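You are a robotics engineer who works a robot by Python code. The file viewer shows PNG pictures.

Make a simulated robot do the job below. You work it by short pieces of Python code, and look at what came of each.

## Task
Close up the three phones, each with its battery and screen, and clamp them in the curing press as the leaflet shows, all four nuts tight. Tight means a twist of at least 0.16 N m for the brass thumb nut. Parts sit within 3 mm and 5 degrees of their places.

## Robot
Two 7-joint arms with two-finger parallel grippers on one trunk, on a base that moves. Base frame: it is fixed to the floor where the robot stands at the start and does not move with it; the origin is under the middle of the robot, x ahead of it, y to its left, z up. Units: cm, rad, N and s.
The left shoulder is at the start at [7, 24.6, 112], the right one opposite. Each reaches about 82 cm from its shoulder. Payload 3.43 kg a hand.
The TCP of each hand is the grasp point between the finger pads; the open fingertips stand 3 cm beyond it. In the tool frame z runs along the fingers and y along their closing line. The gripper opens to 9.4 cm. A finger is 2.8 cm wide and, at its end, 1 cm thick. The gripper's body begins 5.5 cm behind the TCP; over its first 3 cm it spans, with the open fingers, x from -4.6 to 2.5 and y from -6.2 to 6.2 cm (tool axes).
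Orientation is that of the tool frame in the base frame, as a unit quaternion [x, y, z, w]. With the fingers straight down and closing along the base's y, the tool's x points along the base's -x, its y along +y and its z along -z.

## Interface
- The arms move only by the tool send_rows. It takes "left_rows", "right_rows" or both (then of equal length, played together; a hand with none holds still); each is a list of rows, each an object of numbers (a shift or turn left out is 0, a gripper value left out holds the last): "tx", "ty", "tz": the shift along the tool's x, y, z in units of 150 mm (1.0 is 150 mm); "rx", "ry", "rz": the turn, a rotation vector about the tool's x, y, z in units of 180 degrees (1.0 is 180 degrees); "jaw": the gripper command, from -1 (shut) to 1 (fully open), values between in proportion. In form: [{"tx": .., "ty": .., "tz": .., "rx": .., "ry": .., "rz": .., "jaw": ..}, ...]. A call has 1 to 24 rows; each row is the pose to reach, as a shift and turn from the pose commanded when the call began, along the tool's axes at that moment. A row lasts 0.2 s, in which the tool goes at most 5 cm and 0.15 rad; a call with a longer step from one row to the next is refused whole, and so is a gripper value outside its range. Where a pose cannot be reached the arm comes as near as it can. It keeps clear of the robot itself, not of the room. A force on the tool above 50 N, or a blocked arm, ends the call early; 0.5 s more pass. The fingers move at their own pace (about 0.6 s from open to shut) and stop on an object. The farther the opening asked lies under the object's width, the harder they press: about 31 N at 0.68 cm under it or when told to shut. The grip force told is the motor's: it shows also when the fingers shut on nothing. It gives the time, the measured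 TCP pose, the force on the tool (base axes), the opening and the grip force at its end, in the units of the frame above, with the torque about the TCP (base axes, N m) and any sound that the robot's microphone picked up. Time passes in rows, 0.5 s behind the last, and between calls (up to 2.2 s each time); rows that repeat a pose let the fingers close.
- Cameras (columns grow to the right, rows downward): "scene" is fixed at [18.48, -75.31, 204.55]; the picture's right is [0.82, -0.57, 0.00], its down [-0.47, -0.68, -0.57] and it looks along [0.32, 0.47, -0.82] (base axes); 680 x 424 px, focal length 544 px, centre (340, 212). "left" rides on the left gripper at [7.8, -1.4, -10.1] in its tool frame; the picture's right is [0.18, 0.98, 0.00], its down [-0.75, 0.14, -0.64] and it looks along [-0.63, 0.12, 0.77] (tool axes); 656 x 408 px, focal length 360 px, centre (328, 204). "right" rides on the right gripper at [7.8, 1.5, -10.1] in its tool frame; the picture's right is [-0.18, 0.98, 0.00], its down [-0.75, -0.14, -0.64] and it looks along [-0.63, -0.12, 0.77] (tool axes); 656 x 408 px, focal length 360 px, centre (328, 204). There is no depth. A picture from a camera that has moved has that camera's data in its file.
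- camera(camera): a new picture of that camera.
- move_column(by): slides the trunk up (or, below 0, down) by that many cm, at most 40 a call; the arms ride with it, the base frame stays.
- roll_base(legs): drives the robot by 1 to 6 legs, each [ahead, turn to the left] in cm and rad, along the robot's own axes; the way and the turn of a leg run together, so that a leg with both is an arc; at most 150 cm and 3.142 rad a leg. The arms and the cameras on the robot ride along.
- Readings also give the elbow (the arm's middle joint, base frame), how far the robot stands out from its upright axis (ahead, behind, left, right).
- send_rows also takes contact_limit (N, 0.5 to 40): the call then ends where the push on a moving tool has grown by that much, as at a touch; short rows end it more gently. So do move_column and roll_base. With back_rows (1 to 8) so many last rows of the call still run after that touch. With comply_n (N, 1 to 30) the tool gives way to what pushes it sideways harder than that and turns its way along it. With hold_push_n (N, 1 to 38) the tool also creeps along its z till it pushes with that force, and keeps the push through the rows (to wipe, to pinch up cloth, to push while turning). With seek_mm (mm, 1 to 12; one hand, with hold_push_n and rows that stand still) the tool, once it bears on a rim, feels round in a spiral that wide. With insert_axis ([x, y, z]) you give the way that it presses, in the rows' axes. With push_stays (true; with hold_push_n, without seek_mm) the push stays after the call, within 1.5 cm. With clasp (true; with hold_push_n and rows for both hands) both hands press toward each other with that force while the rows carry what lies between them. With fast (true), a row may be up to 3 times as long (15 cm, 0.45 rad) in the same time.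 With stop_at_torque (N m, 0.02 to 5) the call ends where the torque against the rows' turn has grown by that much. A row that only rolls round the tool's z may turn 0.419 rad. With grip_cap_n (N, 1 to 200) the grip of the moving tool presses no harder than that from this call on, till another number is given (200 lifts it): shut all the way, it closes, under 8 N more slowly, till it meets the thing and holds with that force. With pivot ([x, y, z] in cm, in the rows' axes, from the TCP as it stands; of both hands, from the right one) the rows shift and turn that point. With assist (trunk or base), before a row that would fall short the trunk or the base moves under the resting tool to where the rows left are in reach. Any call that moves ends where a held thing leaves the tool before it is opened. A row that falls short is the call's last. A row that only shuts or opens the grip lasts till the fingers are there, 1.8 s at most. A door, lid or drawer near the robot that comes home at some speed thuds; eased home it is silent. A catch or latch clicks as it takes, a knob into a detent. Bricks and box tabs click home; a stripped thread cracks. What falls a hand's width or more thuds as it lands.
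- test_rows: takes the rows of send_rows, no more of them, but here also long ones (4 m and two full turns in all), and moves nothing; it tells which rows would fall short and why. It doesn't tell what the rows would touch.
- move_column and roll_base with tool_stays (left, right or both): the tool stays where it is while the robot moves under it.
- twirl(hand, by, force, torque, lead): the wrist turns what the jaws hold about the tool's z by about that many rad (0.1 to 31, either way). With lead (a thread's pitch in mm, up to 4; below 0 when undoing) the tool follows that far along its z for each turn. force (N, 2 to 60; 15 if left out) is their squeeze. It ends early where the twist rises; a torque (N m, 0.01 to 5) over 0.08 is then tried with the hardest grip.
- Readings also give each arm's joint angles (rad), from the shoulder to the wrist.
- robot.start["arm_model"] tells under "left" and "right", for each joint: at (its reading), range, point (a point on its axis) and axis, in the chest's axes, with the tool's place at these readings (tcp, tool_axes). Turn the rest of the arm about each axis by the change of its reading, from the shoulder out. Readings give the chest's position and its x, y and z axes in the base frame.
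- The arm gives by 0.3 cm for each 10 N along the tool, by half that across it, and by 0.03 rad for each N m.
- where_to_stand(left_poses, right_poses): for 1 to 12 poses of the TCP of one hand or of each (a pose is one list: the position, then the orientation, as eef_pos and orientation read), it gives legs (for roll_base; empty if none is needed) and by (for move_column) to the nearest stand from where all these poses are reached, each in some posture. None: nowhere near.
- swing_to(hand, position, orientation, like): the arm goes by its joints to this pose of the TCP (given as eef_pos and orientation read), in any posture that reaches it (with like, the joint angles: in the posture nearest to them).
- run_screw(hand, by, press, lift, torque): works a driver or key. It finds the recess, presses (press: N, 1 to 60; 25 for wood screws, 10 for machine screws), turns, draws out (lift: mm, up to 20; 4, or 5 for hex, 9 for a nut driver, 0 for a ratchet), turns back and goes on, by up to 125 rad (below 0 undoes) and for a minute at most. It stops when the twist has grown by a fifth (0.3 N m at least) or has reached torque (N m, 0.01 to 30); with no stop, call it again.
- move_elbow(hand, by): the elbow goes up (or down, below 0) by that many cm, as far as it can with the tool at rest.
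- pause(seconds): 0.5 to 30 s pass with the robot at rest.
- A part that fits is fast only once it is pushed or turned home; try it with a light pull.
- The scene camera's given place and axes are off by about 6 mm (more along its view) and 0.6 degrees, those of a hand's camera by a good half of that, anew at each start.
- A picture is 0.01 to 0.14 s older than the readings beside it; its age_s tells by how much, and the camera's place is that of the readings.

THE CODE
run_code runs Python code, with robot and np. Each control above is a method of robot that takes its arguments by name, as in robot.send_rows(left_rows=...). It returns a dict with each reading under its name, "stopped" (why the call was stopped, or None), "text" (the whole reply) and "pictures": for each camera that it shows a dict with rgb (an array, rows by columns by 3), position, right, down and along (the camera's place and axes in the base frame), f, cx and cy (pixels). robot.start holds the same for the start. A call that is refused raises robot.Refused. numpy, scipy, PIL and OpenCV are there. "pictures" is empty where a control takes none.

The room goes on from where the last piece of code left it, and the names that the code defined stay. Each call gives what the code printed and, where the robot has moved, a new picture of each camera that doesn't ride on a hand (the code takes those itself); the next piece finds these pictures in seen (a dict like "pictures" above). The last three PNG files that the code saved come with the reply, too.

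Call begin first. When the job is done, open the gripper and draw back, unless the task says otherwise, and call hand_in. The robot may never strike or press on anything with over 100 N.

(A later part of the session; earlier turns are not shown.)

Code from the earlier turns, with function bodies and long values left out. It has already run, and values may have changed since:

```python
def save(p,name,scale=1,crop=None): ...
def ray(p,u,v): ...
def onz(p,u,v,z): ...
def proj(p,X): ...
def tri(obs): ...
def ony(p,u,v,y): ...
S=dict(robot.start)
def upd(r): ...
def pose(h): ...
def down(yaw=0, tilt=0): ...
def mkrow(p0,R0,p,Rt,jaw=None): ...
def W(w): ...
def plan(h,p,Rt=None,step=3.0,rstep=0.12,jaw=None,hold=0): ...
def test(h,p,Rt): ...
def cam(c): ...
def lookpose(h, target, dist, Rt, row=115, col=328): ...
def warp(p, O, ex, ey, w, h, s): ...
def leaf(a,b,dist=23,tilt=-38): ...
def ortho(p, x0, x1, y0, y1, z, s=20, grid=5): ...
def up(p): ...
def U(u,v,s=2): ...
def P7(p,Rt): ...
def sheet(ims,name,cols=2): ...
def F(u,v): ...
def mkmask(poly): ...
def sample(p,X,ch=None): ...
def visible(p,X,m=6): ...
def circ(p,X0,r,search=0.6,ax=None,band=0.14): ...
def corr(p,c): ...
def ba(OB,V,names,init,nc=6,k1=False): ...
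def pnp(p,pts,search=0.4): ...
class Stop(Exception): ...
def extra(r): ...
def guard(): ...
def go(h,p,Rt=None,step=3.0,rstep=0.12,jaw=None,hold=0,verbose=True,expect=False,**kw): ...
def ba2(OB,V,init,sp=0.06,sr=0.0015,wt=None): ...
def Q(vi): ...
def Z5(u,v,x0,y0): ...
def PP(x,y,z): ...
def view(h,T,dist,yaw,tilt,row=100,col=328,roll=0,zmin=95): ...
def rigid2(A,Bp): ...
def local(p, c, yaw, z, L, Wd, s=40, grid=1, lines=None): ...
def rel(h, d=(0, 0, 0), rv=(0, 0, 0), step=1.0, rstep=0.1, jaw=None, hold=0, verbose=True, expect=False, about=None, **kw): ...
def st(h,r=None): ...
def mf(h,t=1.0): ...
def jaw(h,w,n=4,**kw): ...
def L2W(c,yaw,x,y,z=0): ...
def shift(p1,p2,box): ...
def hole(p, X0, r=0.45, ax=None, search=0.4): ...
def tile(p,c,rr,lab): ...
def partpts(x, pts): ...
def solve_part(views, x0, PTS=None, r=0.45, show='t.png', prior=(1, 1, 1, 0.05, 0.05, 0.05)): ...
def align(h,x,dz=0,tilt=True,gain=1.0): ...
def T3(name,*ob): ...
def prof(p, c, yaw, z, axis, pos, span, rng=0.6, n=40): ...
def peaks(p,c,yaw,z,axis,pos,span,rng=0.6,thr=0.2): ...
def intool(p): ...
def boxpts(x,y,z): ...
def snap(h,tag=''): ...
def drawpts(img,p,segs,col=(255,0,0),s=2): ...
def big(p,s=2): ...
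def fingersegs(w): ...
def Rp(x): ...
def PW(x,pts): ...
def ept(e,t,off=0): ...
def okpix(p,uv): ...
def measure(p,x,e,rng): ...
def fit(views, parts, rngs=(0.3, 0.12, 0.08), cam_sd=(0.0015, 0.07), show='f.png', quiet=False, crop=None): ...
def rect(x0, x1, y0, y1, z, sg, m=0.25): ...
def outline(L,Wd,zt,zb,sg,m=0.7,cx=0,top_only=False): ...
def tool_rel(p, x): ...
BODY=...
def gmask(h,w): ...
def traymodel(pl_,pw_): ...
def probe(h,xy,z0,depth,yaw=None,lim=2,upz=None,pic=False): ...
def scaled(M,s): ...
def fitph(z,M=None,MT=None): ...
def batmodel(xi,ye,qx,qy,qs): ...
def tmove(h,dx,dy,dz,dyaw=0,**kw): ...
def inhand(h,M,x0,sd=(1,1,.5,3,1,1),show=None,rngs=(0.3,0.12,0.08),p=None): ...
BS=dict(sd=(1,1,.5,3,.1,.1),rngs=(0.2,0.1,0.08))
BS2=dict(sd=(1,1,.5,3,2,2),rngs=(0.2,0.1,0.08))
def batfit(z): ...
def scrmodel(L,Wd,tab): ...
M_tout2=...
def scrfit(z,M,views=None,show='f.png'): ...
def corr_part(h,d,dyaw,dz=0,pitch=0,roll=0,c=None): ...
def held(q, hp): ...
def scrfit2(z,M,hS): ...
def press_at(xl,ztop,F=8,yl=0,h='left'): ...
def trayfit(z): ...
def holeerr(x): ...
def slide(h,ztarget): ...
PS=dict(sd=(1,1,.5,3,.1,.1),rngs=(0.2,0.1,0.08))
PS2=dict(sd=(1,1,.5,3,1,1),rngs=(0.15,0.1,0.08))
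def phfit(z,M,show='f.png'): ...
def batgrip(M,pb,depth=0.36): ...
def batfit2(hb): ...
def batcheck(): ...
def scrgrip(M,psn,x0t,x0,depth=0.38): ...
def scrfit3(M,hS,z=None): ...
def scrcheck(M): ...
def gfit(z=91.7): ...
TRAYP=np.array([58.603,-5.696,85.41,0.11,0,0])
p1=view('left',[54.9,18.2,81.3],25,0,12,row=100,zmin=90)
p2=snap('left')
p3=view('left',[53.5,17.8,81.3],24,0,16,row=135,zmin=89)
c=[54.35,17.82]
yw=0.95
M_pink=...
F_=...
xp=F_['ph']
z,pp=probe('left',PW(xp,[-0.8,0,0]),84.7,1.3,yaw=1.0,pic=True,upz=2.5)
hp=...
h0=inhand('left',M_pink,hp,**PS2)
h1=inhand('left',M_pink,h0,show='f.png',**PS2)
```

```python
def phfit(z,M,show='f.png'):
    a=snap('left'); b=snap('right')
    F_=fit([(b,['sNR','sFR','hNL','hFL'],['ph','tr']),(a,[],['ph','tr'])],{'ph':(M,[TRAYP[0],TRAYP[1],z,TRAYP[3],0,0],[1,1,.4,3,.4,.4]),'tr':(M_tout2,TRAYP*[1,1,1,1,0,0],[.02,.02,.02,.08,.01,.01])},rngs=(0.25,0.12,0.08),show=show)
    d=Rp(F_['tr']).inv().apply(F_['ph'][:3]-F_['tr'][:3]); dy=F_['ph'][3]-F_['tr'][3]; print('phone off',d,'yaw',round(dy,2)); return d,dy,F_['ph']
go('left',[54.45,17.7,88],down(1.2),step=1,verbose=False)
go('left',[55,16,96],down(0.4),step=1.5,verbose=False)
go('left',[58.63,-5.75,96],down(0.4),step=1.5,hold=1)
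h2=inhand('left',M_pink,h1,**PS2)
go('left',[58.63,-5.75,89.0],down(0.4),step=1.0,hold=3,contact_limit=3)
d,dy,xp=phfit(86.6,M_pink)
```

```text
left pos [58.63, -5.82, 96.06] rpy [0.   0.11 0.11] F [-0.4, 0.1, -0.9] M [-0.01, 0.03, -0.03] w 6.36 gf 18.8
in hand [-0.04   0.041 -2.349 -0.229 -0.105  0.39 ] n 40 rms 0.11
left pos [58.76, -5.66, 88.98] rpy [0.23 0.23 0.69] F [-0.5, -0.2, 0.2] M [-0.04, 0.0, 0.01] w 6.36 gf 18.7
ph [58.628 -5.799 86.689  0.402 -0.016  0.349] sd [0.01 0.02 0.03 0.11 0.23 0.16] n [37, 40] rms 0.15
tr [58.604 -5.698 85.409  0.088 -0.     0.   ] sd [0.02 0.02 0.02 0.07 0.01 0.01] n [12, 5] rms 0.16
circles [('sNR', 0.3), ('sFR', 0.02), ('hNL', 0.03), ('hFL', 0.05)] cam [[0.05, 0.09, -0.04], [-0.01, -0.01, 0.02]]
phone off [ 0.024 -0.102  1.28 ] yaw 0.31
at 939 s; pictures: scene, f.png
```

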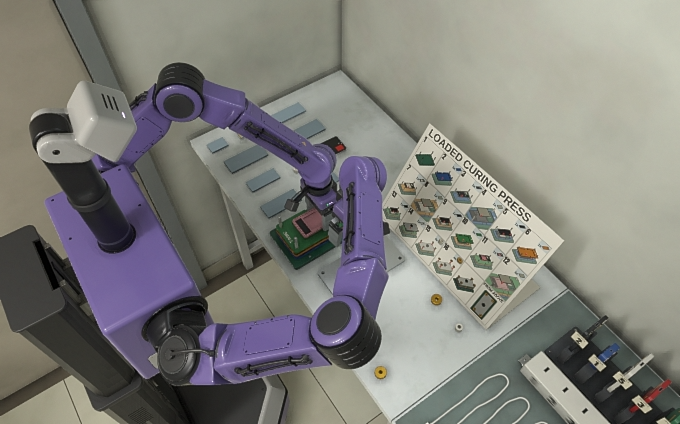

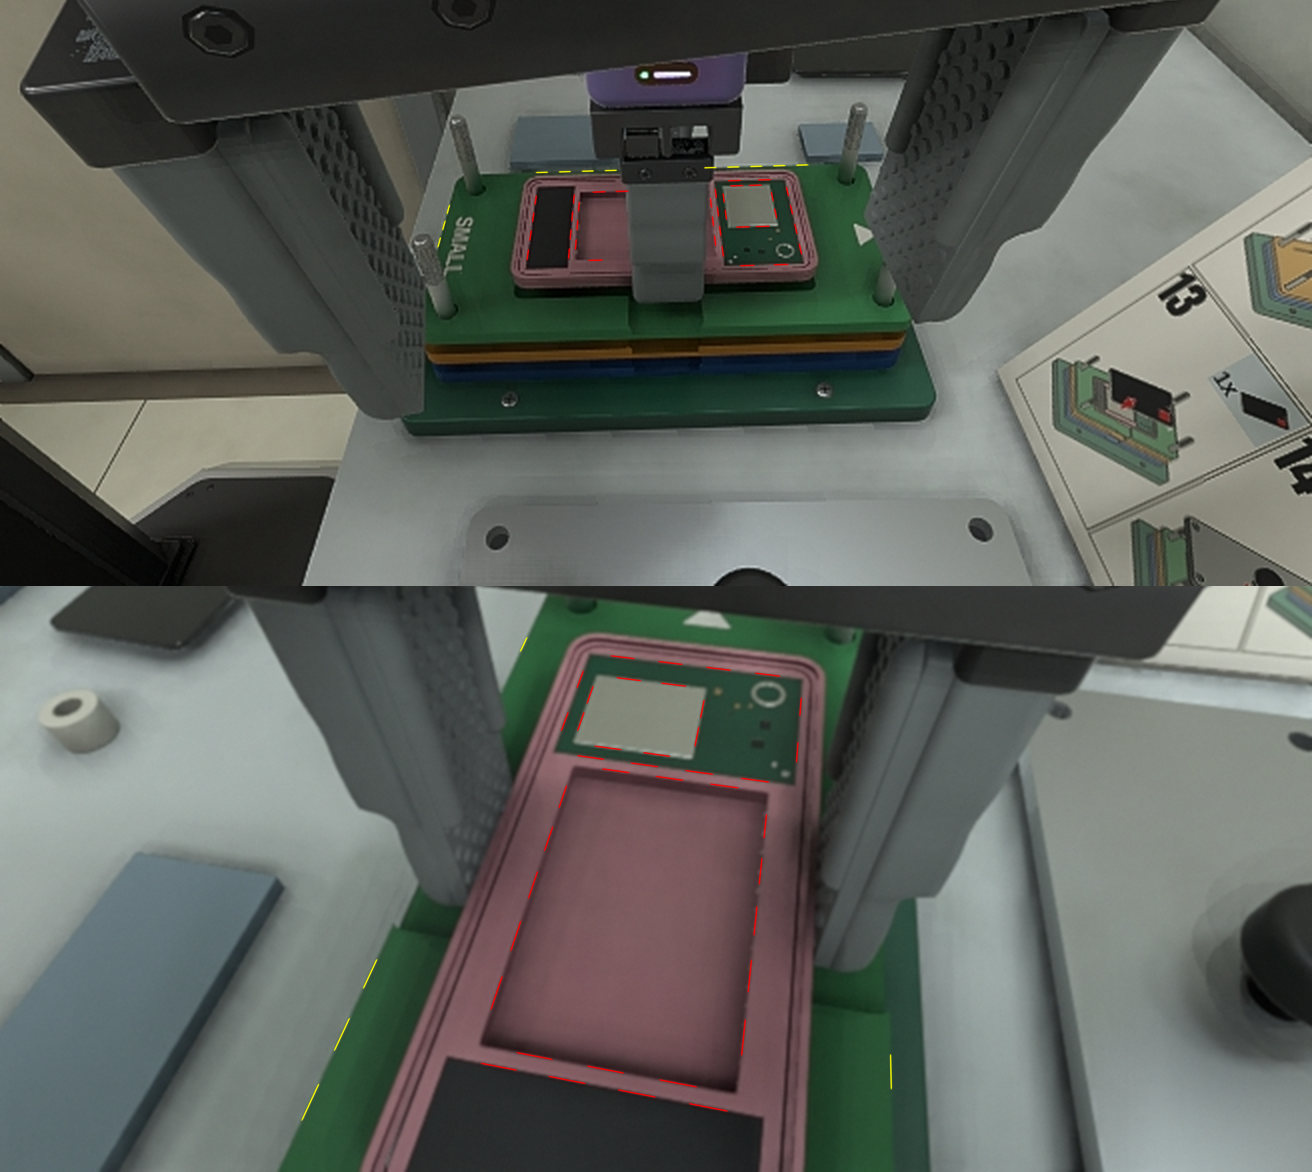

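```python
corr_part('left',d*0.8,dy*0.9,dz=-0.45,c=xp[:3]); d,dy,xp=phfit(86.25,M_pink,show=None)
for i in range(3):
    if max(abs(d[0]),abs(d[1]))<0.04 and abs(dy)<0.22: break
    corr_part('left',d*0.6,dy*0.6,c=xp[:3]); d,dy,xp=phfit(86.25,M_pink,show=None)
```

```text
left pos [58.49, -5.69, 88.76] rpy [-0.   -0.23  0.34] F [-0.4, 0.2, -0.3] M [0.0, -0.02, 0.01] w 6.36 gf 18.9
ph [58.592 -5.749 86.23   0.095 -0.139  0.188] sd [0.01 0.02 0.03 0.11 0.23 0.16] n [37, 40] rms 0.17
tr [58.602 -5.696 85.402  0.103 -0.     0.   ] sd [0.02 0.02 0.02 0.07 0.01 0.01] n [13, 6] rms 0.19
circles [('sNR', 0.27), ('sFR', 0.04), ('hNL', 0.01), ('hFL', 0.08)] cam [[0.05, 0.09, -0.03], [-0.04, 0.05, -0.07]]
phone off [-0.01  -0.053  0.828] yaw -0.01
left pos [58.79, -5.66, 88.63] rpy [-0.   -0.11  0.34] F [0.3, 0.3, -1.2] M [-0.02, 0.04, -0.01] w 6.36 gf 18.6
ph [58.679 -5.679 86.217  0.059 -0.15   0.239] sd [0.01 0.02 0.03 0.11 0.24 0.16] n [37, 40] rms 0.17
tr [58.603 -5.691 85.407  0.084 -0.     0.   ] sd [0.02 0.02 0.02 0.07 0.01 0.01] n [13, 5] rms 0.16
circles [('sNR', 0.24), ('sFR', 0.08), ('hNL', 0.03), ('hFL', 0.05)] cam [[0.05, 0.09, -0.04], [-0.11, -0.03, -0.0]]
phone off [0.076 0.012 0.81 ] yaw -0.02
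left pos [58.55, -5.74, 88.76] rpy [-0.   -0.11  0.34] F [0.0, -0.7, -0.4] M [0.02, -0.03, 0.04] w 6.36 gf 18.6
ph [58.553 -5.72  86.28   0.132 -0.105  0.205] sd [0.01 0.02 0.03 0.11 0.23 0.16] n [37, 40] rms 0.16
tr [58.603 -5.693 85.406  0.115 -0.     0.   ] sd [0.02 0.02 0.02 0.07 0.01 0.01] n [12, 6] rms 0.16
circles [('sNR', 0.21), ('sFR', 0.06), ('hNL', 0.07), ('hFL', 0.07)] cam [[0.05, 0.09, -0.03], [-0.12, 0.08, 0.06]]
phone off [-0.051 -0.026  0.874] yaw 0.02
left pos [58.91, -5.61, 88.72] rpy [-0.   -0.11  0.34] F [0.6, -0.1, -0.2] M [0.02, -0.02, 0.01] w 6.36 gf 18.2
ph [58.711 -5.698 86.231  0.087 -0.131  0.256] sd [0.01 0.02 0.03 0.11 0.24 0.16] n [37, 40] rms 0.18
tr [58.602 -5.69  85.399  0.091 -0.     0.   ] sd [0.02 0.02 0.02 0.07 0.01 0.01] n [13, 5] rms 0.17
circles [('sNR', 0.28), ('sFR', 0.06), ('hNL', 0.01), ('hFL', 0.06)] cam [[0.05, 0.09, -0.03], [-0.06, 0.07, -0.13]]
phone off [ 0.109 -0.008  0.832] yaw -0.0
at 943 s; pictures: scene
```

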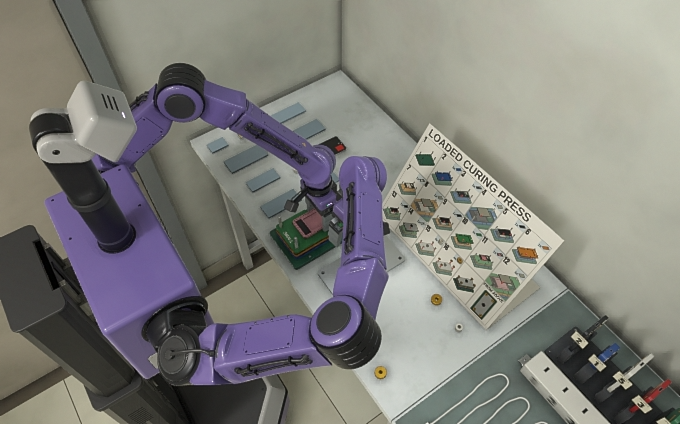

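```python
for i in range(4):
    if max(abs(d[0]),abs(d[1]))<0.055: break
    rel('left',(-np.sign(d[0])*0.015*(abs(d[0])>0.04),-0.4*d[1]*(abs(d[1])>0.04),-0.02),hold=3); d,dy,xp=phfit(86.25,M_pink,show=None)
assert max(abs(d[0]),abs(d[1]))<0.07
r=rel('left',(0,0,-1.0),step=0.05,contact_limit=2,expect=True); print(mf('left',0.7))
d,dy,xp=phfit(85.6,M_pink)
```

```text
left pos [58.55, -5.57, 88.7] rpy [-0.   -0.11  0.34] F [0.4, 0.4, -0.5] M [-0.04, 0.0, -0.01] w 6.36 gf 18.6
ph [58.59  -5.743 86.196  0.113 -0.1    0.239] sd [0.01 0.02 0.03 0.1  0.23 0.16] n [38, 40] rms 0.15
tr [58.604 -5.698 85.405  0.105 -0.     0.   ] sd [0.02 0.02 0.02 0.07 0.01 0.01] n [11, 6] rms 0.16
circles [('sNR', 0.28), ('sFR', 0.03), ('hNL', 0.04), ('hFL', 0.08)] cam [[0.05, 0.09, -0.03], [0.01, 0.05, -0.04]]
phone off [-0.015 -0.045  0.791] yaw 0.01
['stopped in row 18 (left hand): the force on the tool changed by as much as was asked; the commanded pose now l']
left pos [58.73, -5.44, 87.92] rpy [ 0.11 -0.34  0.34] F [-0.2, 0.1, 1.0] M [0.02, -0.09, 0.01] w 6.36 gf 18.6
[-0.09 -0.07  0.79]
ph [58.594 -5.674 85.545  0.114 -0.074  0.162] sd [0.01 0.02 0.03 0.11 0.24 0.16] n [36, 40] rms 0.17
tr [58.605 -5.695 85.411  0.091 -0.     0.   ] sd [0.02 0.02 0.02 0.07 0.01 0.01] n [11, 5] rms 0.18
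circles [('sNR', 0.18), ('sFR', 0.08), ('hNL', 0.03), ('hFL', 0.05)] cam [[0.05, 0.09, -0.03], [0.02, -0.02, -0.01]]
phone off [-0.011  0.021  0.134] yaw 0.02
at 949 s; pictures: scene, f.png
```

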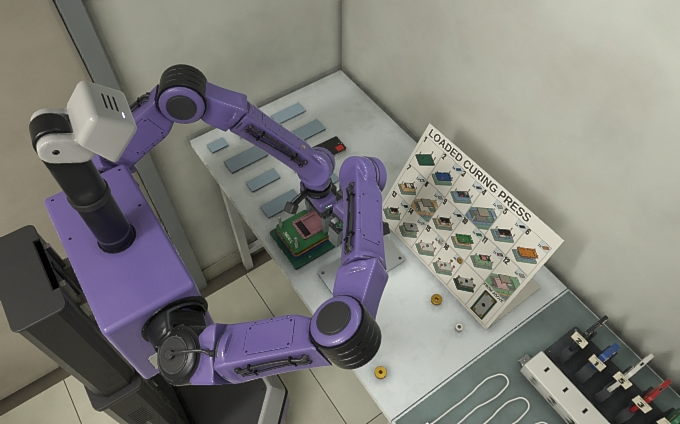

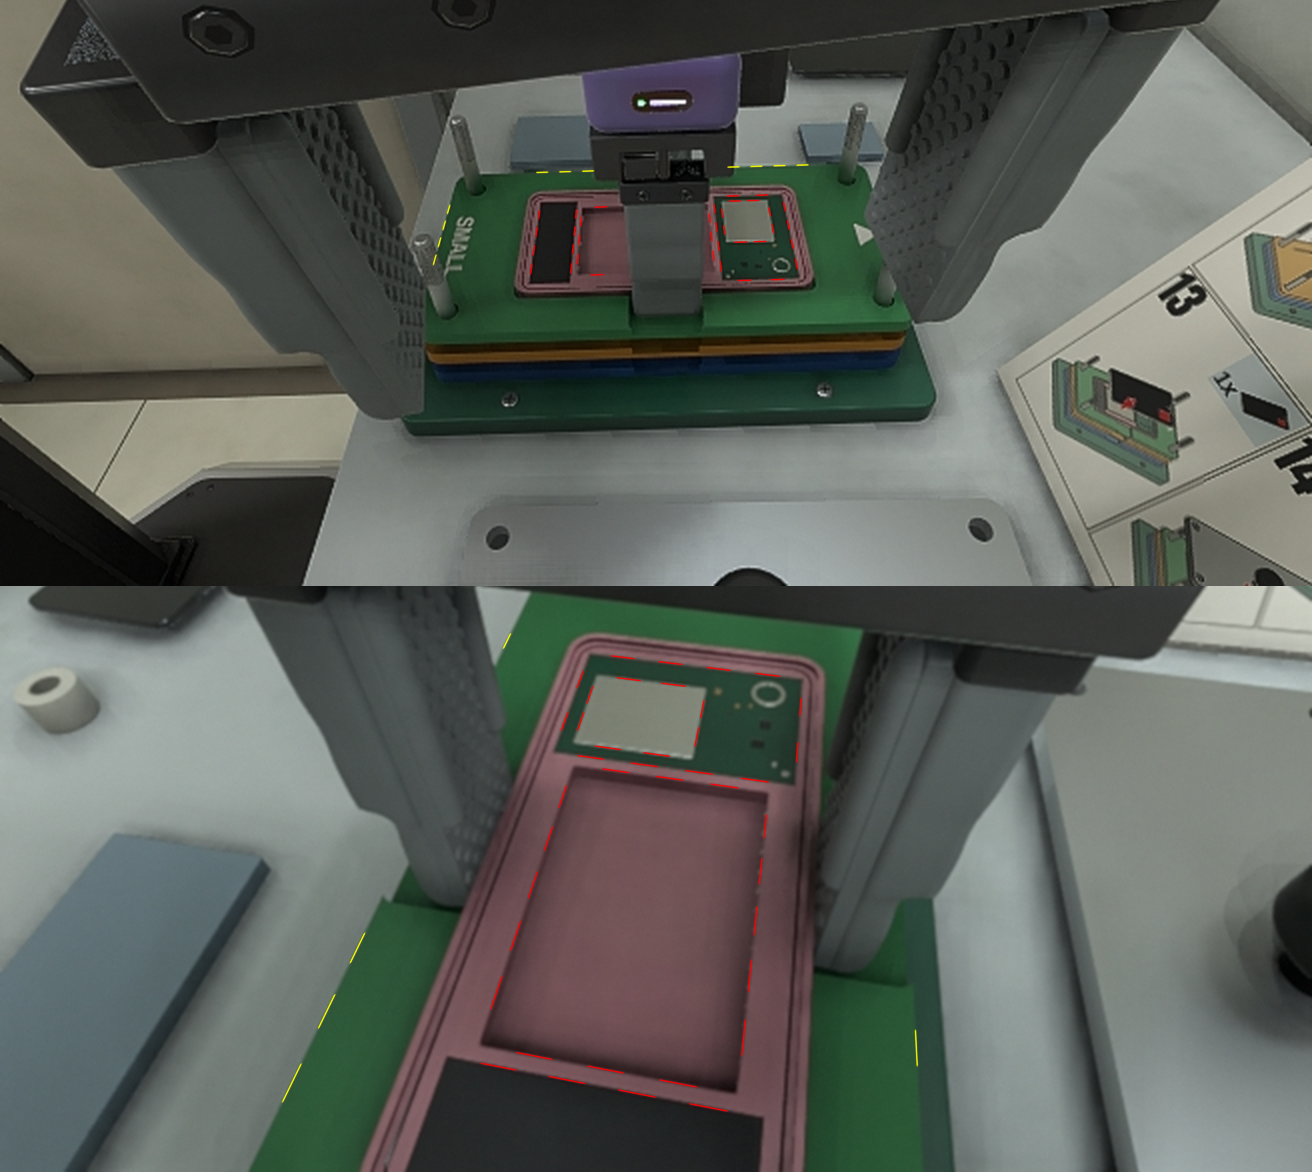

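```python
jaw('left',7.3,n=6)
rel('left',(0,0,1.2),step=0.3,contact_limit=3); rel('left',(0,0,3),step=1,hold=2)
d,dy,xp=phfit(85.55,M_pink,show=None)
PH=np.array([xp[0],xp[1],xp[2],xp[3],0,0]); BAYX=-0.808; BAY=PW(PH,[BAYX,0,0]); print(PH,BAY)
go('left',[58.6,-5.6,98],down(0),step=2,jaw=1)
go('right',[58.5,-32,102],down(100,-8),step=2.5)
go('left',[59.7,20,97],down(45),step=2.5); print(S['left_elbow'])
go('left',[59.7,30,95],down(90),step=2.5); print(S['left_elbow'])
go('left',[59.7,35.5,90],down(90),step=1.5,hold=3); print(S['left_elbow'])
p1=snap('left'); save(big(p1),'b.png'); save(local(p1,[59.7,37.3],0,81.08,10,7,110),'a.png')
```

```text
left pos [58.75, -5.44, 87.91] rpy [ 0.11 -0.23  0.34] F [0.3, -0.4, 0.8] M [-0.01, 0.0, 0.02] w 7.27 gf 0.0
left pos [58.6, -5.56, 89.08] rpy [ 0.11 -0.34  0.34] F [0.4, 0.3, -0.2] M [-0.01, -0.03, -0.01] w 7.27 gf 0.1
left pos [58.63, -5.56, 92.11] rpy [ 0.11 -0.23  0.34] F [0.0, 0.3, -0.2] M [-0.03, -0.01, -0.03] w 7.27 gf 0.1
ph [58.595 -5.678 85.54   0.06   0.013  0.081] sd [0.01 0.02 0.03 0.12 0.26 0.19] n [41, 38] rms 0.15
tr [58.602 -5.689 85.407  0.11  -0.     0.   ] sd [0.02 0.02 0.02 0.07 0.01 0.01] n [13, 11] rms 0.25
circles [('sNR', 0.27), ('sFR', 0.13), ('hNL', 0.0), ('hFL', 0.03)] cam [[0.04, 0.08, -0.04], [-0.11, -0.09, -0.01]]
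phone off [-0.007  0.012  0.133] yaw -0.05
[58.595 -5.678 85.54   0.06   0.     0.   ] [57.787 -5.678 85.54 ]
left pos [58.82, -5.6, 98.07] rpy [-0.    0.11 -0.23] F [-0.7, 0.4, 0.1] M [0.0, 0.0, -0.03] w 9.38 gf 0.1
right pos [58.55, -32.07, 101.81] rpy [-0.19 -7.8  99.93] F [-0.3, -0.7, -0.6] M [0.05, 0.04, -0.01] w 9.38 gf 0.1
left pos [59.74, 20.16, 97.05] rpy [ 0.42 -0.18 44.92] F [0.1, -0.3, -0.9] M [-0.03, -0.01, -0.03] w 9.38 gf 0.1
[32.62, 20.71, 135.34]
left pos [59.5, 29.92, 94.99] rpy [-0.32 -0.16 89.68] F [-0.3, 0.6, -0.5] M [0.03, -0.01, -0.02] w 9.38 gf 0.0
[33.7, 22.02, 134.37]
left pos [59.79, 35.42, 90.13] rpy [-0.    0.16 89.68] F [-0.3, -0.2, 0.4] M [0.02, -0.02, -0.03] w 9.38 gf 0.1
[36.36, 25.59, 130.81]
at 963 s; pictures: scene, b.png, a.png
```

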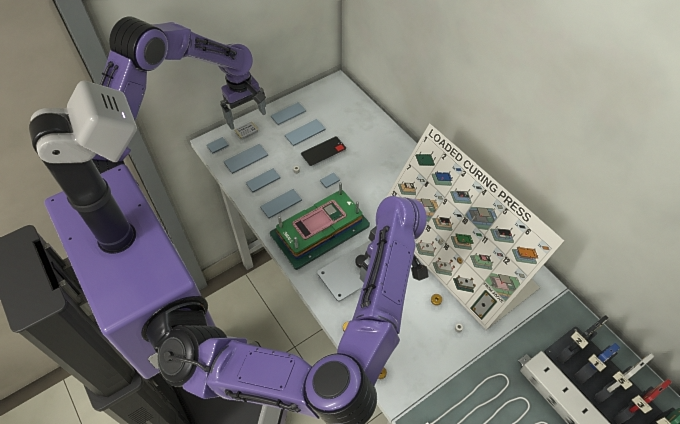

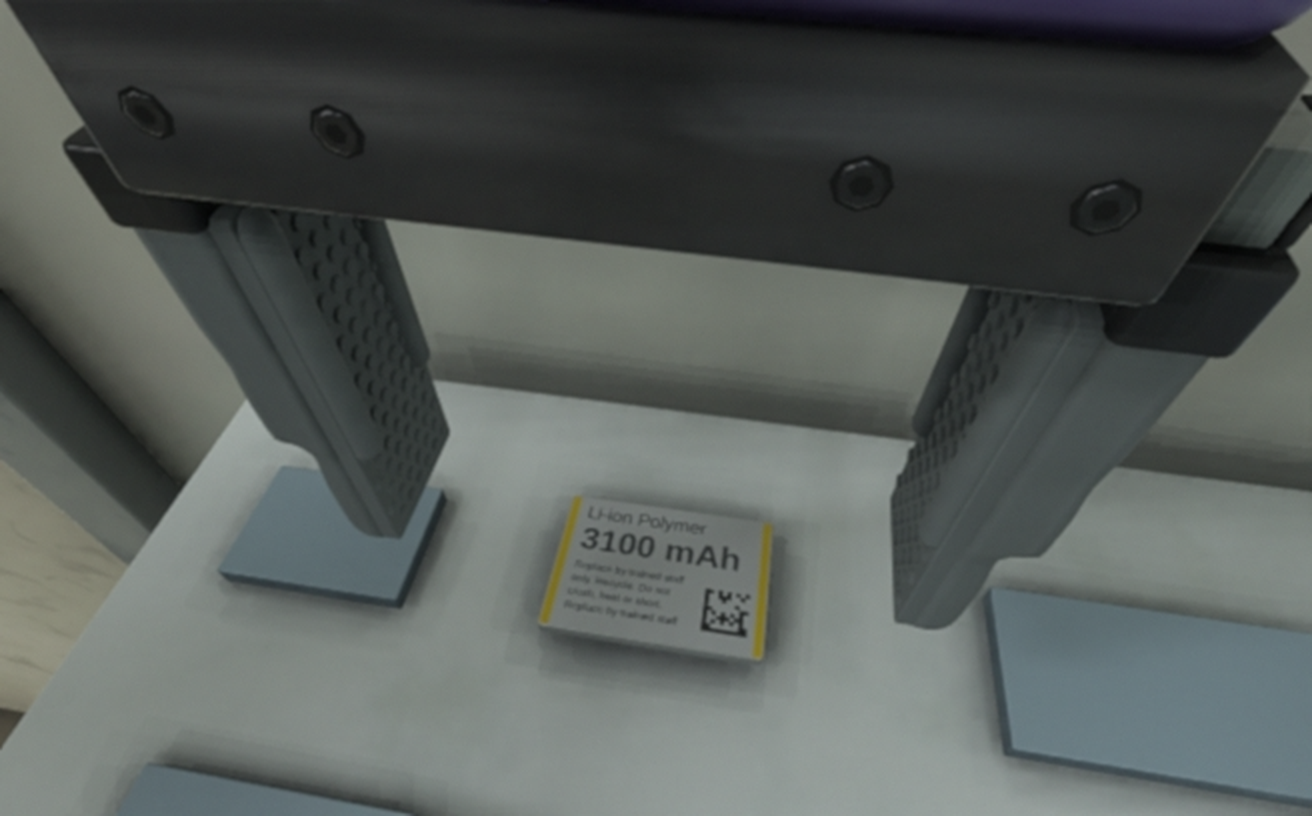

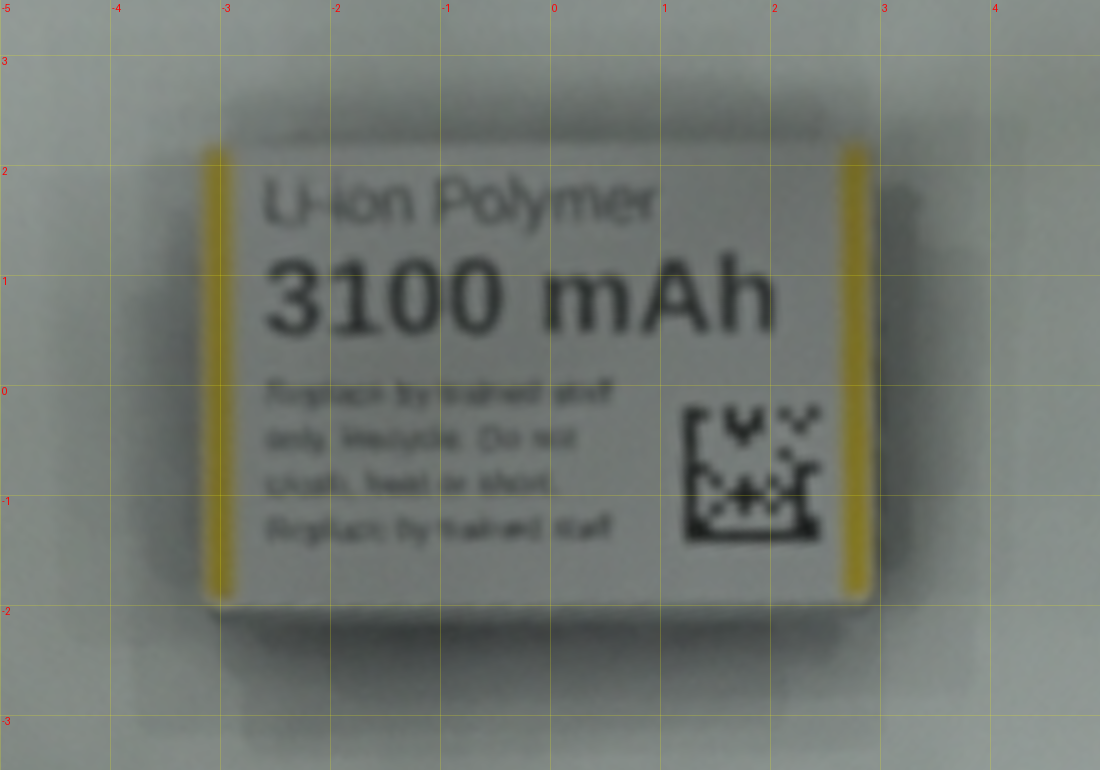

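```python
go('left',[59.6,37.0,86],down(90),step=1.0,hold=3,contact_limit=4); print(S['left_elbow'])
p2=snap('left')
c=[59.58,37.42]; yw=0.3
save(local(p2,c,yw,81.1,10,7,110),'a.png')
for p in (p1,p2):
    for ax,pos,span in(('x',2.8,(-1.8,1.8)),('x',-2.8,(-1.8,1.8)),('y',2.05,(2.83,2.95)),('y',-2.05,(2.83,2.95)),('y',2.05,(-2.95,-2.83)),('y',-2.05,(-2.95,-2.83)),('x',1.35,(-1.45,-0.4)),('y',-1.55,(1.45,2.45))):
        print(ax,pos,peaks(p,c,yw,81.1,ax,pos,span,0.45))
    print()
```

```text
left pos [59.49, 37.27, 86.06] rpy [ 0.32  0.   90.  ] F [-0.3, 0.4, 0.3] M [0.01, -0.01, 0.01] w 9.38 gf 0.0
[37.79, 27.13, 128.52]
x 2.8 [(2.37, -0.6), (2.48, 1.5), (2.54, 1.5), (2.78, -4.9), (3.05, -5.0), (3.18, 0.9)]
x -2.8 [(-3.2, -0.7), (-2.99, -3.7), (-2.78, 4.4), (-2.46, -1.9)]
y 2.05 [(1.69, -0.4), (2.03, 2.7), (2.3, 1.0), (2.47, 0.6)]
y -2.05 [(-2.48, -0.3), (-2.27, -2.1), (-2.12, 5.0), (-2.01, -4.2), (-1.64, -0.3)]
y 2.05 [(1.63, 0.3), (1.77, 0.2), (2.05, 3.6), (2.36, 0.5), (2.45, 0.9)]
y -2.05 [(-2.48, -0.8), (-2.28, -2.3), (-2.15, 5.7), (-2.04, -4.5)]
x 1.35 [(1.33, -11.3), (1.45, 8.4), (1.63, 0.8), (1.76, -2.4)]
y -1.55 [(-1.57, -11.5), (-1.45, 8.5), (-1.29, -2.4), (-1.24, -2.4), (-1.12, 1.0)]

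x 2.8 [(2.42, -2.1), (2.52, 1.8), (2.64, 1.7), (2.87, -6.6), (3.07, 5.5), (3.15, -6.7)]
x -2.8 [(-3.22, -0.6), (-2.97, -5.1), (-2.77, 5.7), (-2.44, -2.0)]
y 2.05 [(1.63, -0.2), (1.8, -0.2), (1.86, 0.2), (2.15, -2.3), (2.38, 1.3)]
y -2.05 [(-2.44, -1.6), (-2.08, 3.9), (-2.0, -5.1)]
y 2.05 [(2.14, 5.8), (2.43, 0.5)]
y -2.05 [(-2.4, -1.2), (-2.28, -0.9), (-2.2, -1.2), (-2.1, 2.7), (-2.01, -6.0), (-1.74, 0.5), (-1.64, 0.8)]
x 1.35 [(1.4, -16.8), (1.51, 12.7)]
y -1.55 [(-1.51, -16.5), (-1.41, 12.2), (-1.27, -3.1), (-1.13, -2.8)]
at 966 s; pictures: scene, a.png
```

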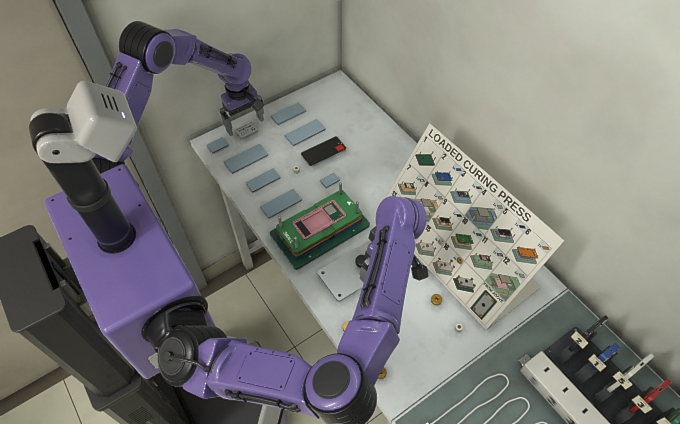

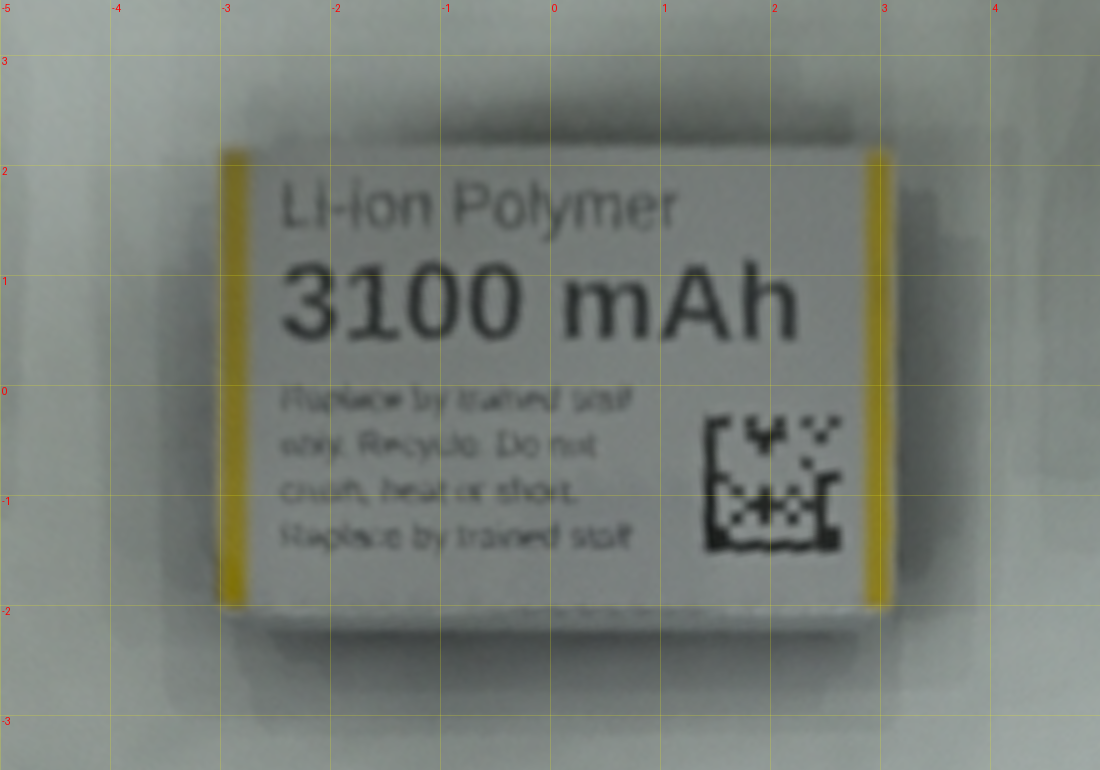

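```python
MB=batmodel(2.805,2.07,1.345,-1.575,1.22)
hb=inhand('left',MB,[0,0,-4.95,-90,0,0],p=p2,**BS)
tmove('left',hb[0]+0.7,hb[1]+0.5,0,0,hold=1,jaw=W(0.6)); jaw('left',0.6,n=3)
z,pb=probe('left',pose('left')[0][:2],84.9,1.3,yaw=90.2,pic=True,upz=1.5)
jaw('left',7.4,n=5); tmove('left',-0.7,-0.5,0,hold=2)
ht=inhand('left',MB,[-0.7,-0.5,-2.9,-90,0,0],p=pb,show='f.png',**BS)
hb=inhand('left',MB,[0,0,-4.45,-90,0,0],**BS)
```

```text
in hand [ -0.006  -0.141  -4.822 -90.648   0.002   0.013] n 9 rms 0.29
left pos [59.06, 37.8, 86.01] rpy [ 0.41  0.08 90.  ] F [0.5, -0.5, -0.2] M [-0.01, -0.06, 0.0] w 6.48 gf 0.0
left pos [59.17, 37.9, 85.94] rpy [ 0.41  0.08 90.  ] F [-0.4, -0.3, 0.2] M [0.01, -0.01, 0.02] w 0.92 gf 0.1
['stopped in row 18 (left hand): the force on the tool changed by as much as was asked; the commanded pose now l']
touch [59.18, 37.83, 84.03] [0.07 0.35 0.36]
left pos [59.34, 37.85, 85.51] rpy [-0.08 -0.24 90.49] F [1.0, 0.1, 0.0] M [0.0, -0.02, -0.01] w 7.37 gf 0.1
left pos [59.73, 37.17, 85.61] rpy [-0.   -0.16 90.49] F [0.5, -0.4, 0.5] M [0.0, -0.03, -0.02] w 7.37 gf 0.1
in hand [ -0.702  -0.343  -2.953 -90.333  -0.001   0.002] n 7 rms 0.07
in hand [ -0.198  -0.04   -3.705 -88.444  -0.004  -0.018] n 8 rms 0.74
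at 977 s; pictures: scene, f.png
```

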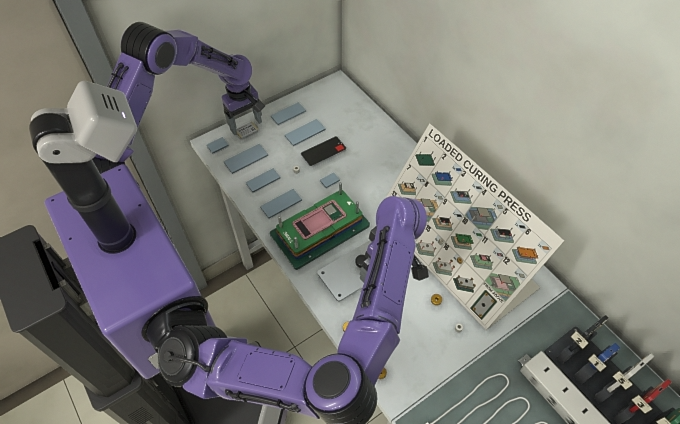

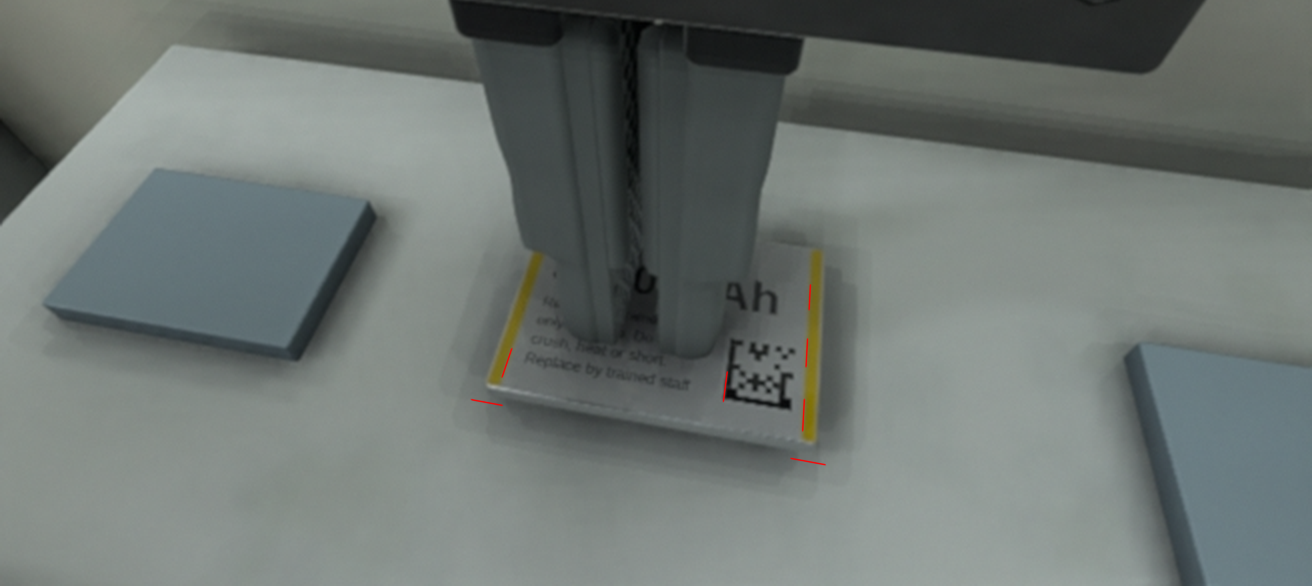

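```python
import io,contextlib
def multifit(M,x0,p,dxs=(-0.6,-0.3,0,0.3,0.6),dys=(-0.25,0,0.25),show='f.png',**kw):
    best=None
    for dx in dxs:
        for dy in dys:
            x=np.array(x0,float)+[dx,dy,0,0,0,0]
            try:
                with contextlib.redirect_stdout(io.StringIO()): h=inhand('left',M,x,p=p,**kw)
            except Exception as e: continue
            ob,e,_=fit.last; sc=np.exp(-e**2/0.25).sum()
            if best is None or sc>best[0]: best=(sc,h)
    return inhand('left',M,best[1],p=p,show=show,**kw)
ht=multifit(MB,[-0.4,-0.35,-2.95,-90.3,0,0],pb,show='a.png',**BS)
hb=multifit(MB,[0.2,0,-4.45,-90.3,0,0],snap('left'),**BS)
```

```text
in hand [ -0.333  -0.343  -2.967 -90.195  -0.031   0.011] n 10 rms 0.19
in hand [  0.326   0.168  -4.416 -90.083  -0.048   0.006] n 13 rms 0.32
at 977 s; pictures: a.png, f.png
```

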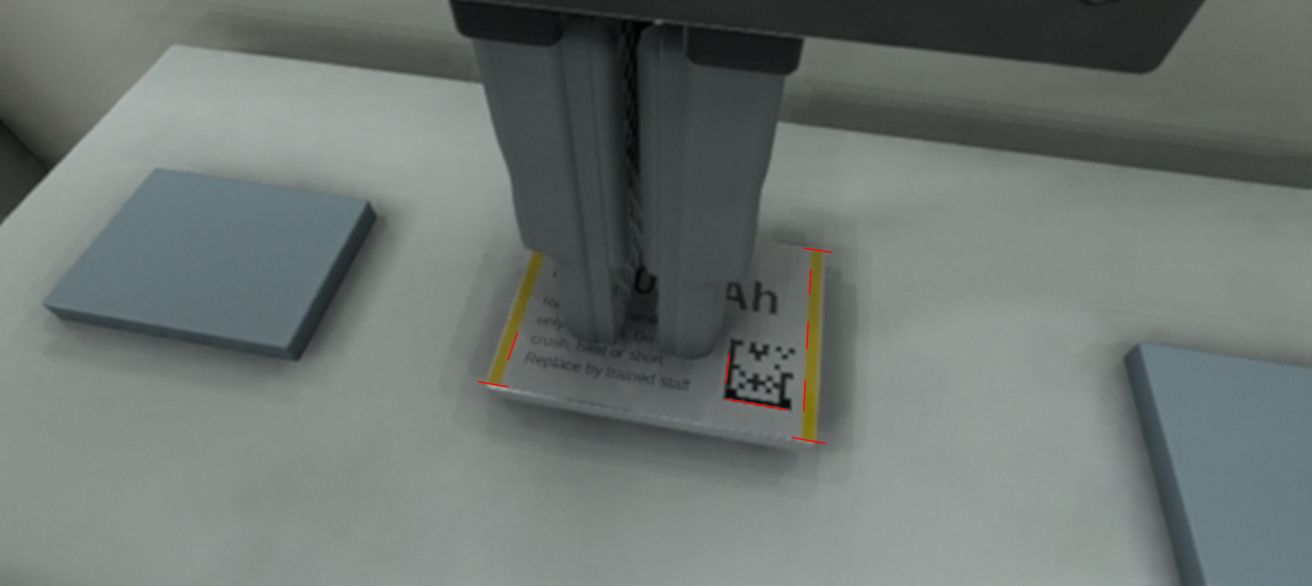

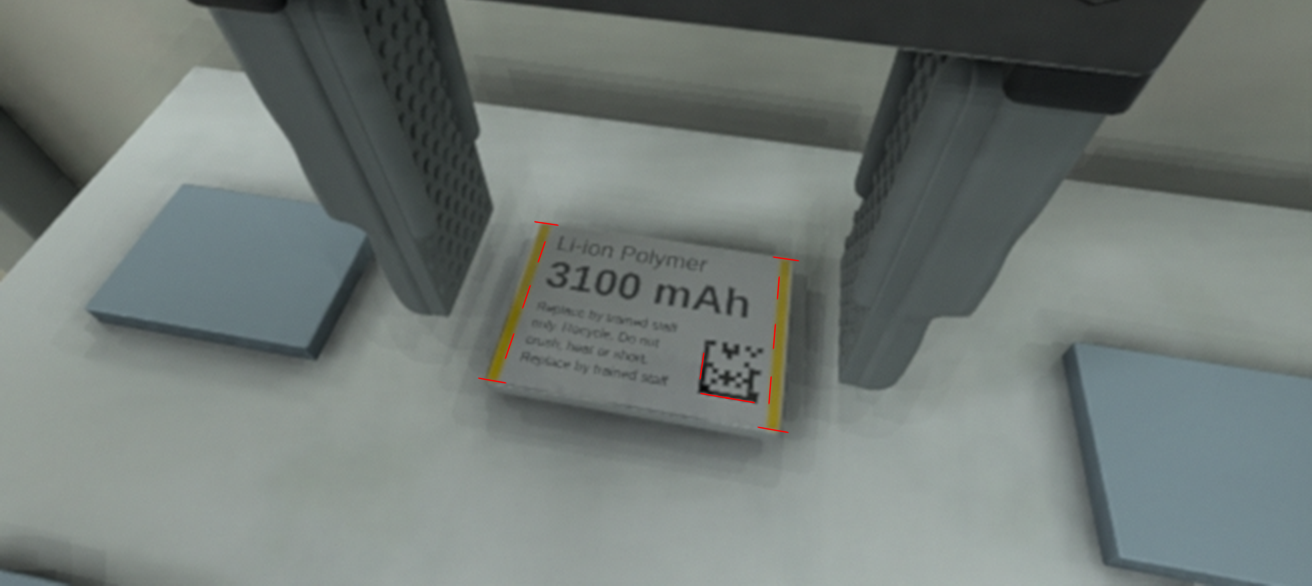

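```python
depth=0.36
tmove('left',hb[0],hb[1]-0.05,0,hb[3]+90.15,hold=2,verbose=False)
tmove('left',0,0,hb[2]-ht[2]-depth,step=0.25,contact_limit=3,hold=2)
hb=multifit(MB,[0,0,ht[2]+depth,-90.15,0,0],snap('left'),dxs=(-0.2,0,0.2),dys=(0,),**BS)
e=hb[2]-ht[2]-depth
if abs(e)>0.06:
    tmove('left',0,hb[1]-0.05,e,hold=2,verbose=False); hb=inhand('left',MB,hb,**BS)
print('depth',hb[2]-ht[2]); assert 0.28<hb[2]-ht[2]<0.5
jaw('left',0,n=8,grip_cap_n=10)
hb=inhand('left',MB,hb,**BS)
rel('left',(0,0,0.6),step=0.15,hold=1,verbose=False); print(mf('left',2))
h1=inhand('left',MB,hb,show='f.png',**BS2)
```

```text
left pos [59.64, 37.48, 83.8] rpy [ 0.08 -0.08 90.49] F [-1.4, -0.1, 0.0] M [-0.01, 0.02, 0.0] w 7.37 gf 0.2
in hand [  0.038   0.066  -2.536 -90.124  -0.048   0.01 ] n 13 rms 0.31
in hand [ -0.027  -0.012  -2.631 -90.094  -0.075   0.016] n 13 rms 0.24
depth 0.3358736252256973
left pos [59.64, 37.5, 83.78] rpy [ 0.08 -0.08 90.49] F [-0.1, 0.0, 0.1] M [0.01, -0.01, 0.0] w 6.04 gf 8.5
in hand [  0.003   0.051  -2.768 -90.231  -0.08    0.026] n 10 rms 0.25
[ 0.18 -0.08 -0.6 ]
in hand [ -0.044   0.057  -2.68  -89.972  -0.666   0.632] n 10 rms 0.14
at 987 s; pictures: scene, f.png
```

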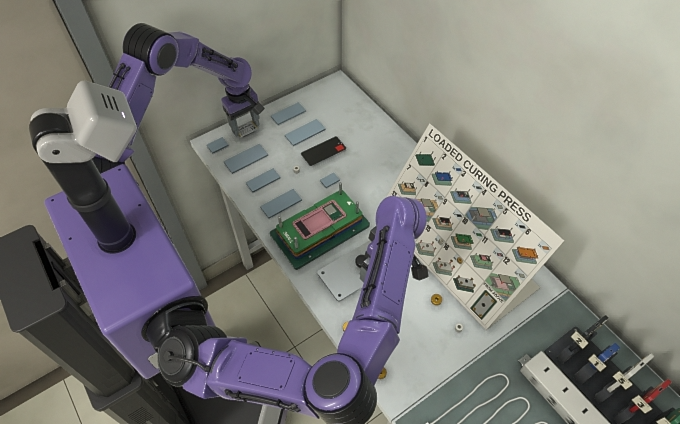

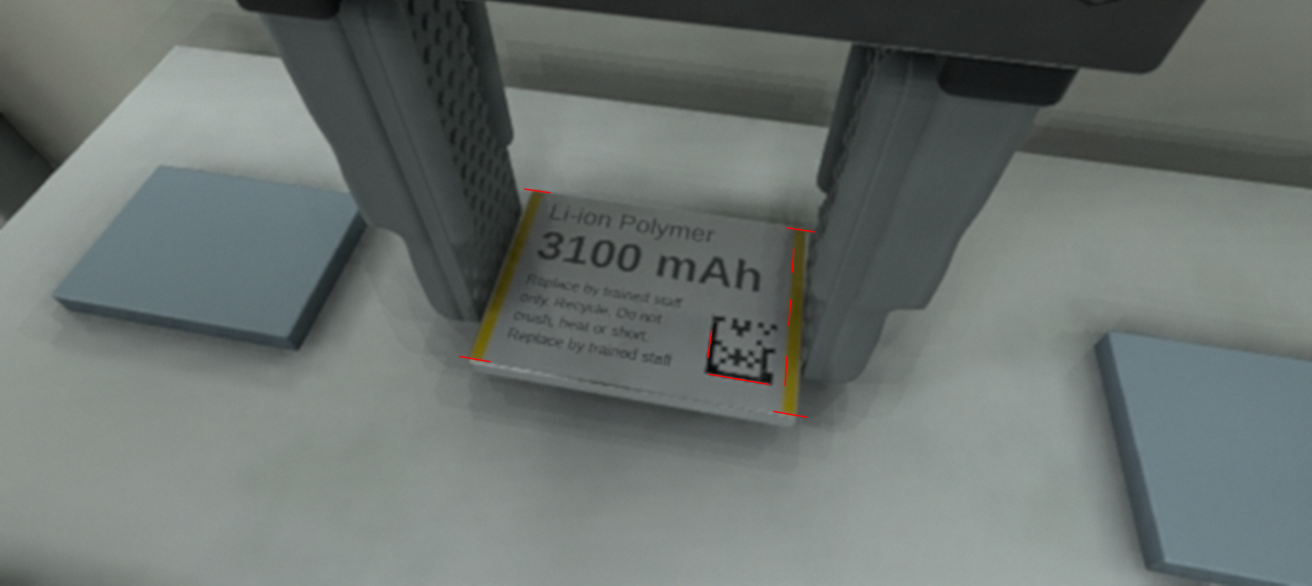

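```python
MP2=[M_pink[i] for i in (1,2,5,6,9,11)]
a=snap('left'); a['mask']=BODY['left']; hb=inhand('left',MB,[0,0.05,-2.63,-90.1,0,0],p=a,sd=(1,1,.5,3,1,1),rngs=(0.1,0.07,0.06))
go('left',[59.6,37.0,88],down(90.3),step=1,verbose=False)
go('left',[59.0,28,96],down(90.3),step=1.5,verbose=False)
go('left',[BAY[0]+0.05,BAY[1],96],down(90.2),step=2,hold=1)
go('left',[BAY[0]+0.05,BAY[1],89.0],down(90.2),step=1,hold=3,contact_limit=3)
d,dy,hb,xb=batfit2(hb)
```

```text
in hand [ -0.033   0.056  -2.701 -90.072  -0.543   0.374] n 13 rms 0.14
left pos [57.99, -5.67, 95.89] rpy [ 0.24 -0.08 90.  ] F [0.5, 0.1, -0.1] M [0.0, 0.02, -0.01] w 6.04 gf 8.6
left pos [57.65, -5.75, 89.01] rpy [-0.16 -0.16 90.49] F [0.1, -0.3, 0.6] M [-0.01, 0.01, -0.01] w 6.04 gf 8.4
in hand [ -0.039   0.054  -2.694 -89.958  -1.128   0.631] n 13 rms 0.16
battery off [-0.038 -0.015  0.744] yaw 0.46 tilt [-1.021  0.547] rms 0.16
at 999 s; pictures: scene, f.png
```

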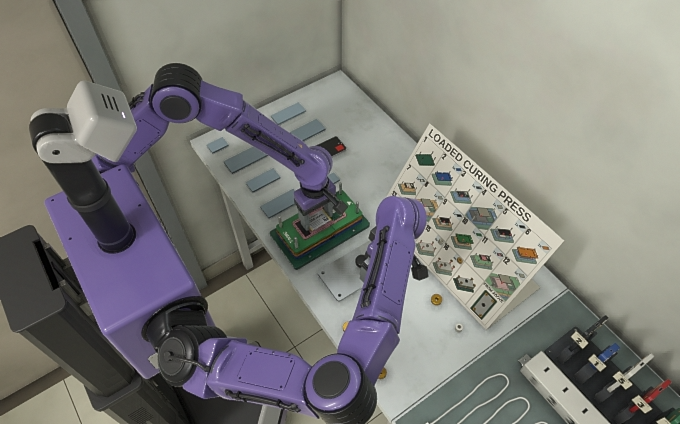

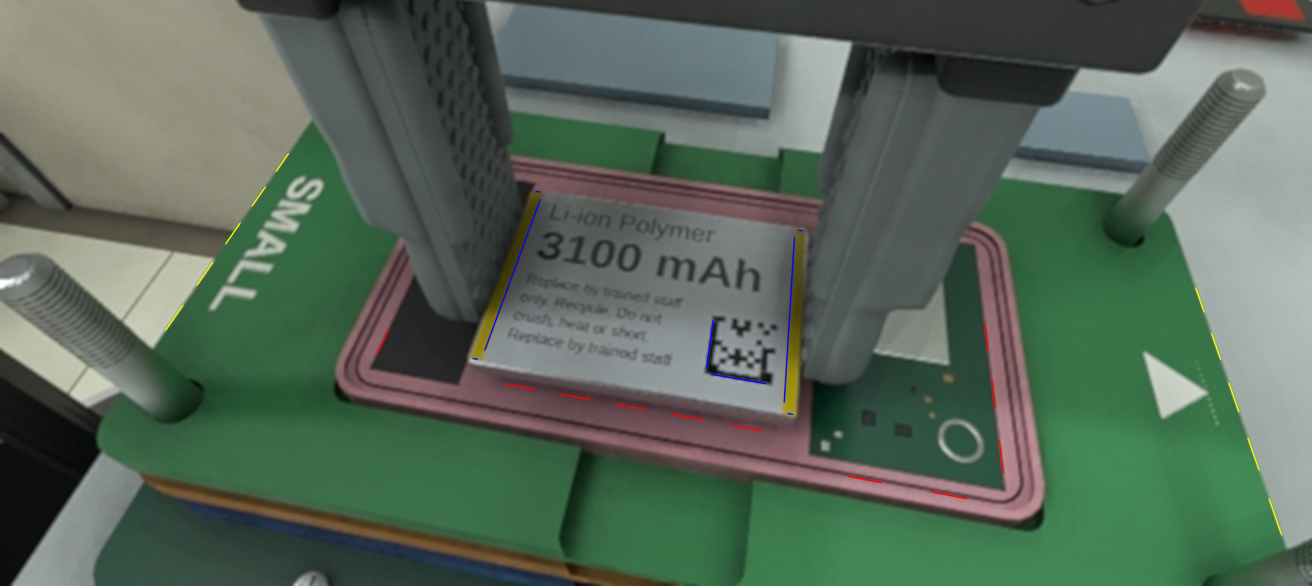

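```python
aim=np.array([0,0.04,0])
corr_part('left',(d-aim)*0.5,dy*0.8,dz=-0.1,c=xb[:3]); d,dy,hb,xb=batfit2(hb)
for i in range(4):
    e=d-aim
    if max(abs(e[0]),abs(e[1]))<0.04 and abs(dy)<0.35: break
    corr_part('left',e*0.4*(np.abs(e)>0.03),dy*0.5*(abs(dy)>0.25),c=xb[:3]); d,dy,hb,xb=batfit2(hb)
```

```text
left pos [57.77, -5.61, 88.78] rpy [-0.08 -0.24 90.  ] F [0.0, -0.4, -0.3] M [-0.02, 0.03, -0.01] w 6.04 gf 8.4
in hand [ -0.039   0.054  -2.694 -89.949  -1.273   0.658] n 13 rms 0.14
battery off [-0.024  0.059  0.574] yaw -0.0 tilt [-1.125  0.539] rms 0.06
at 1000 s; pictures: scene, f.png
```

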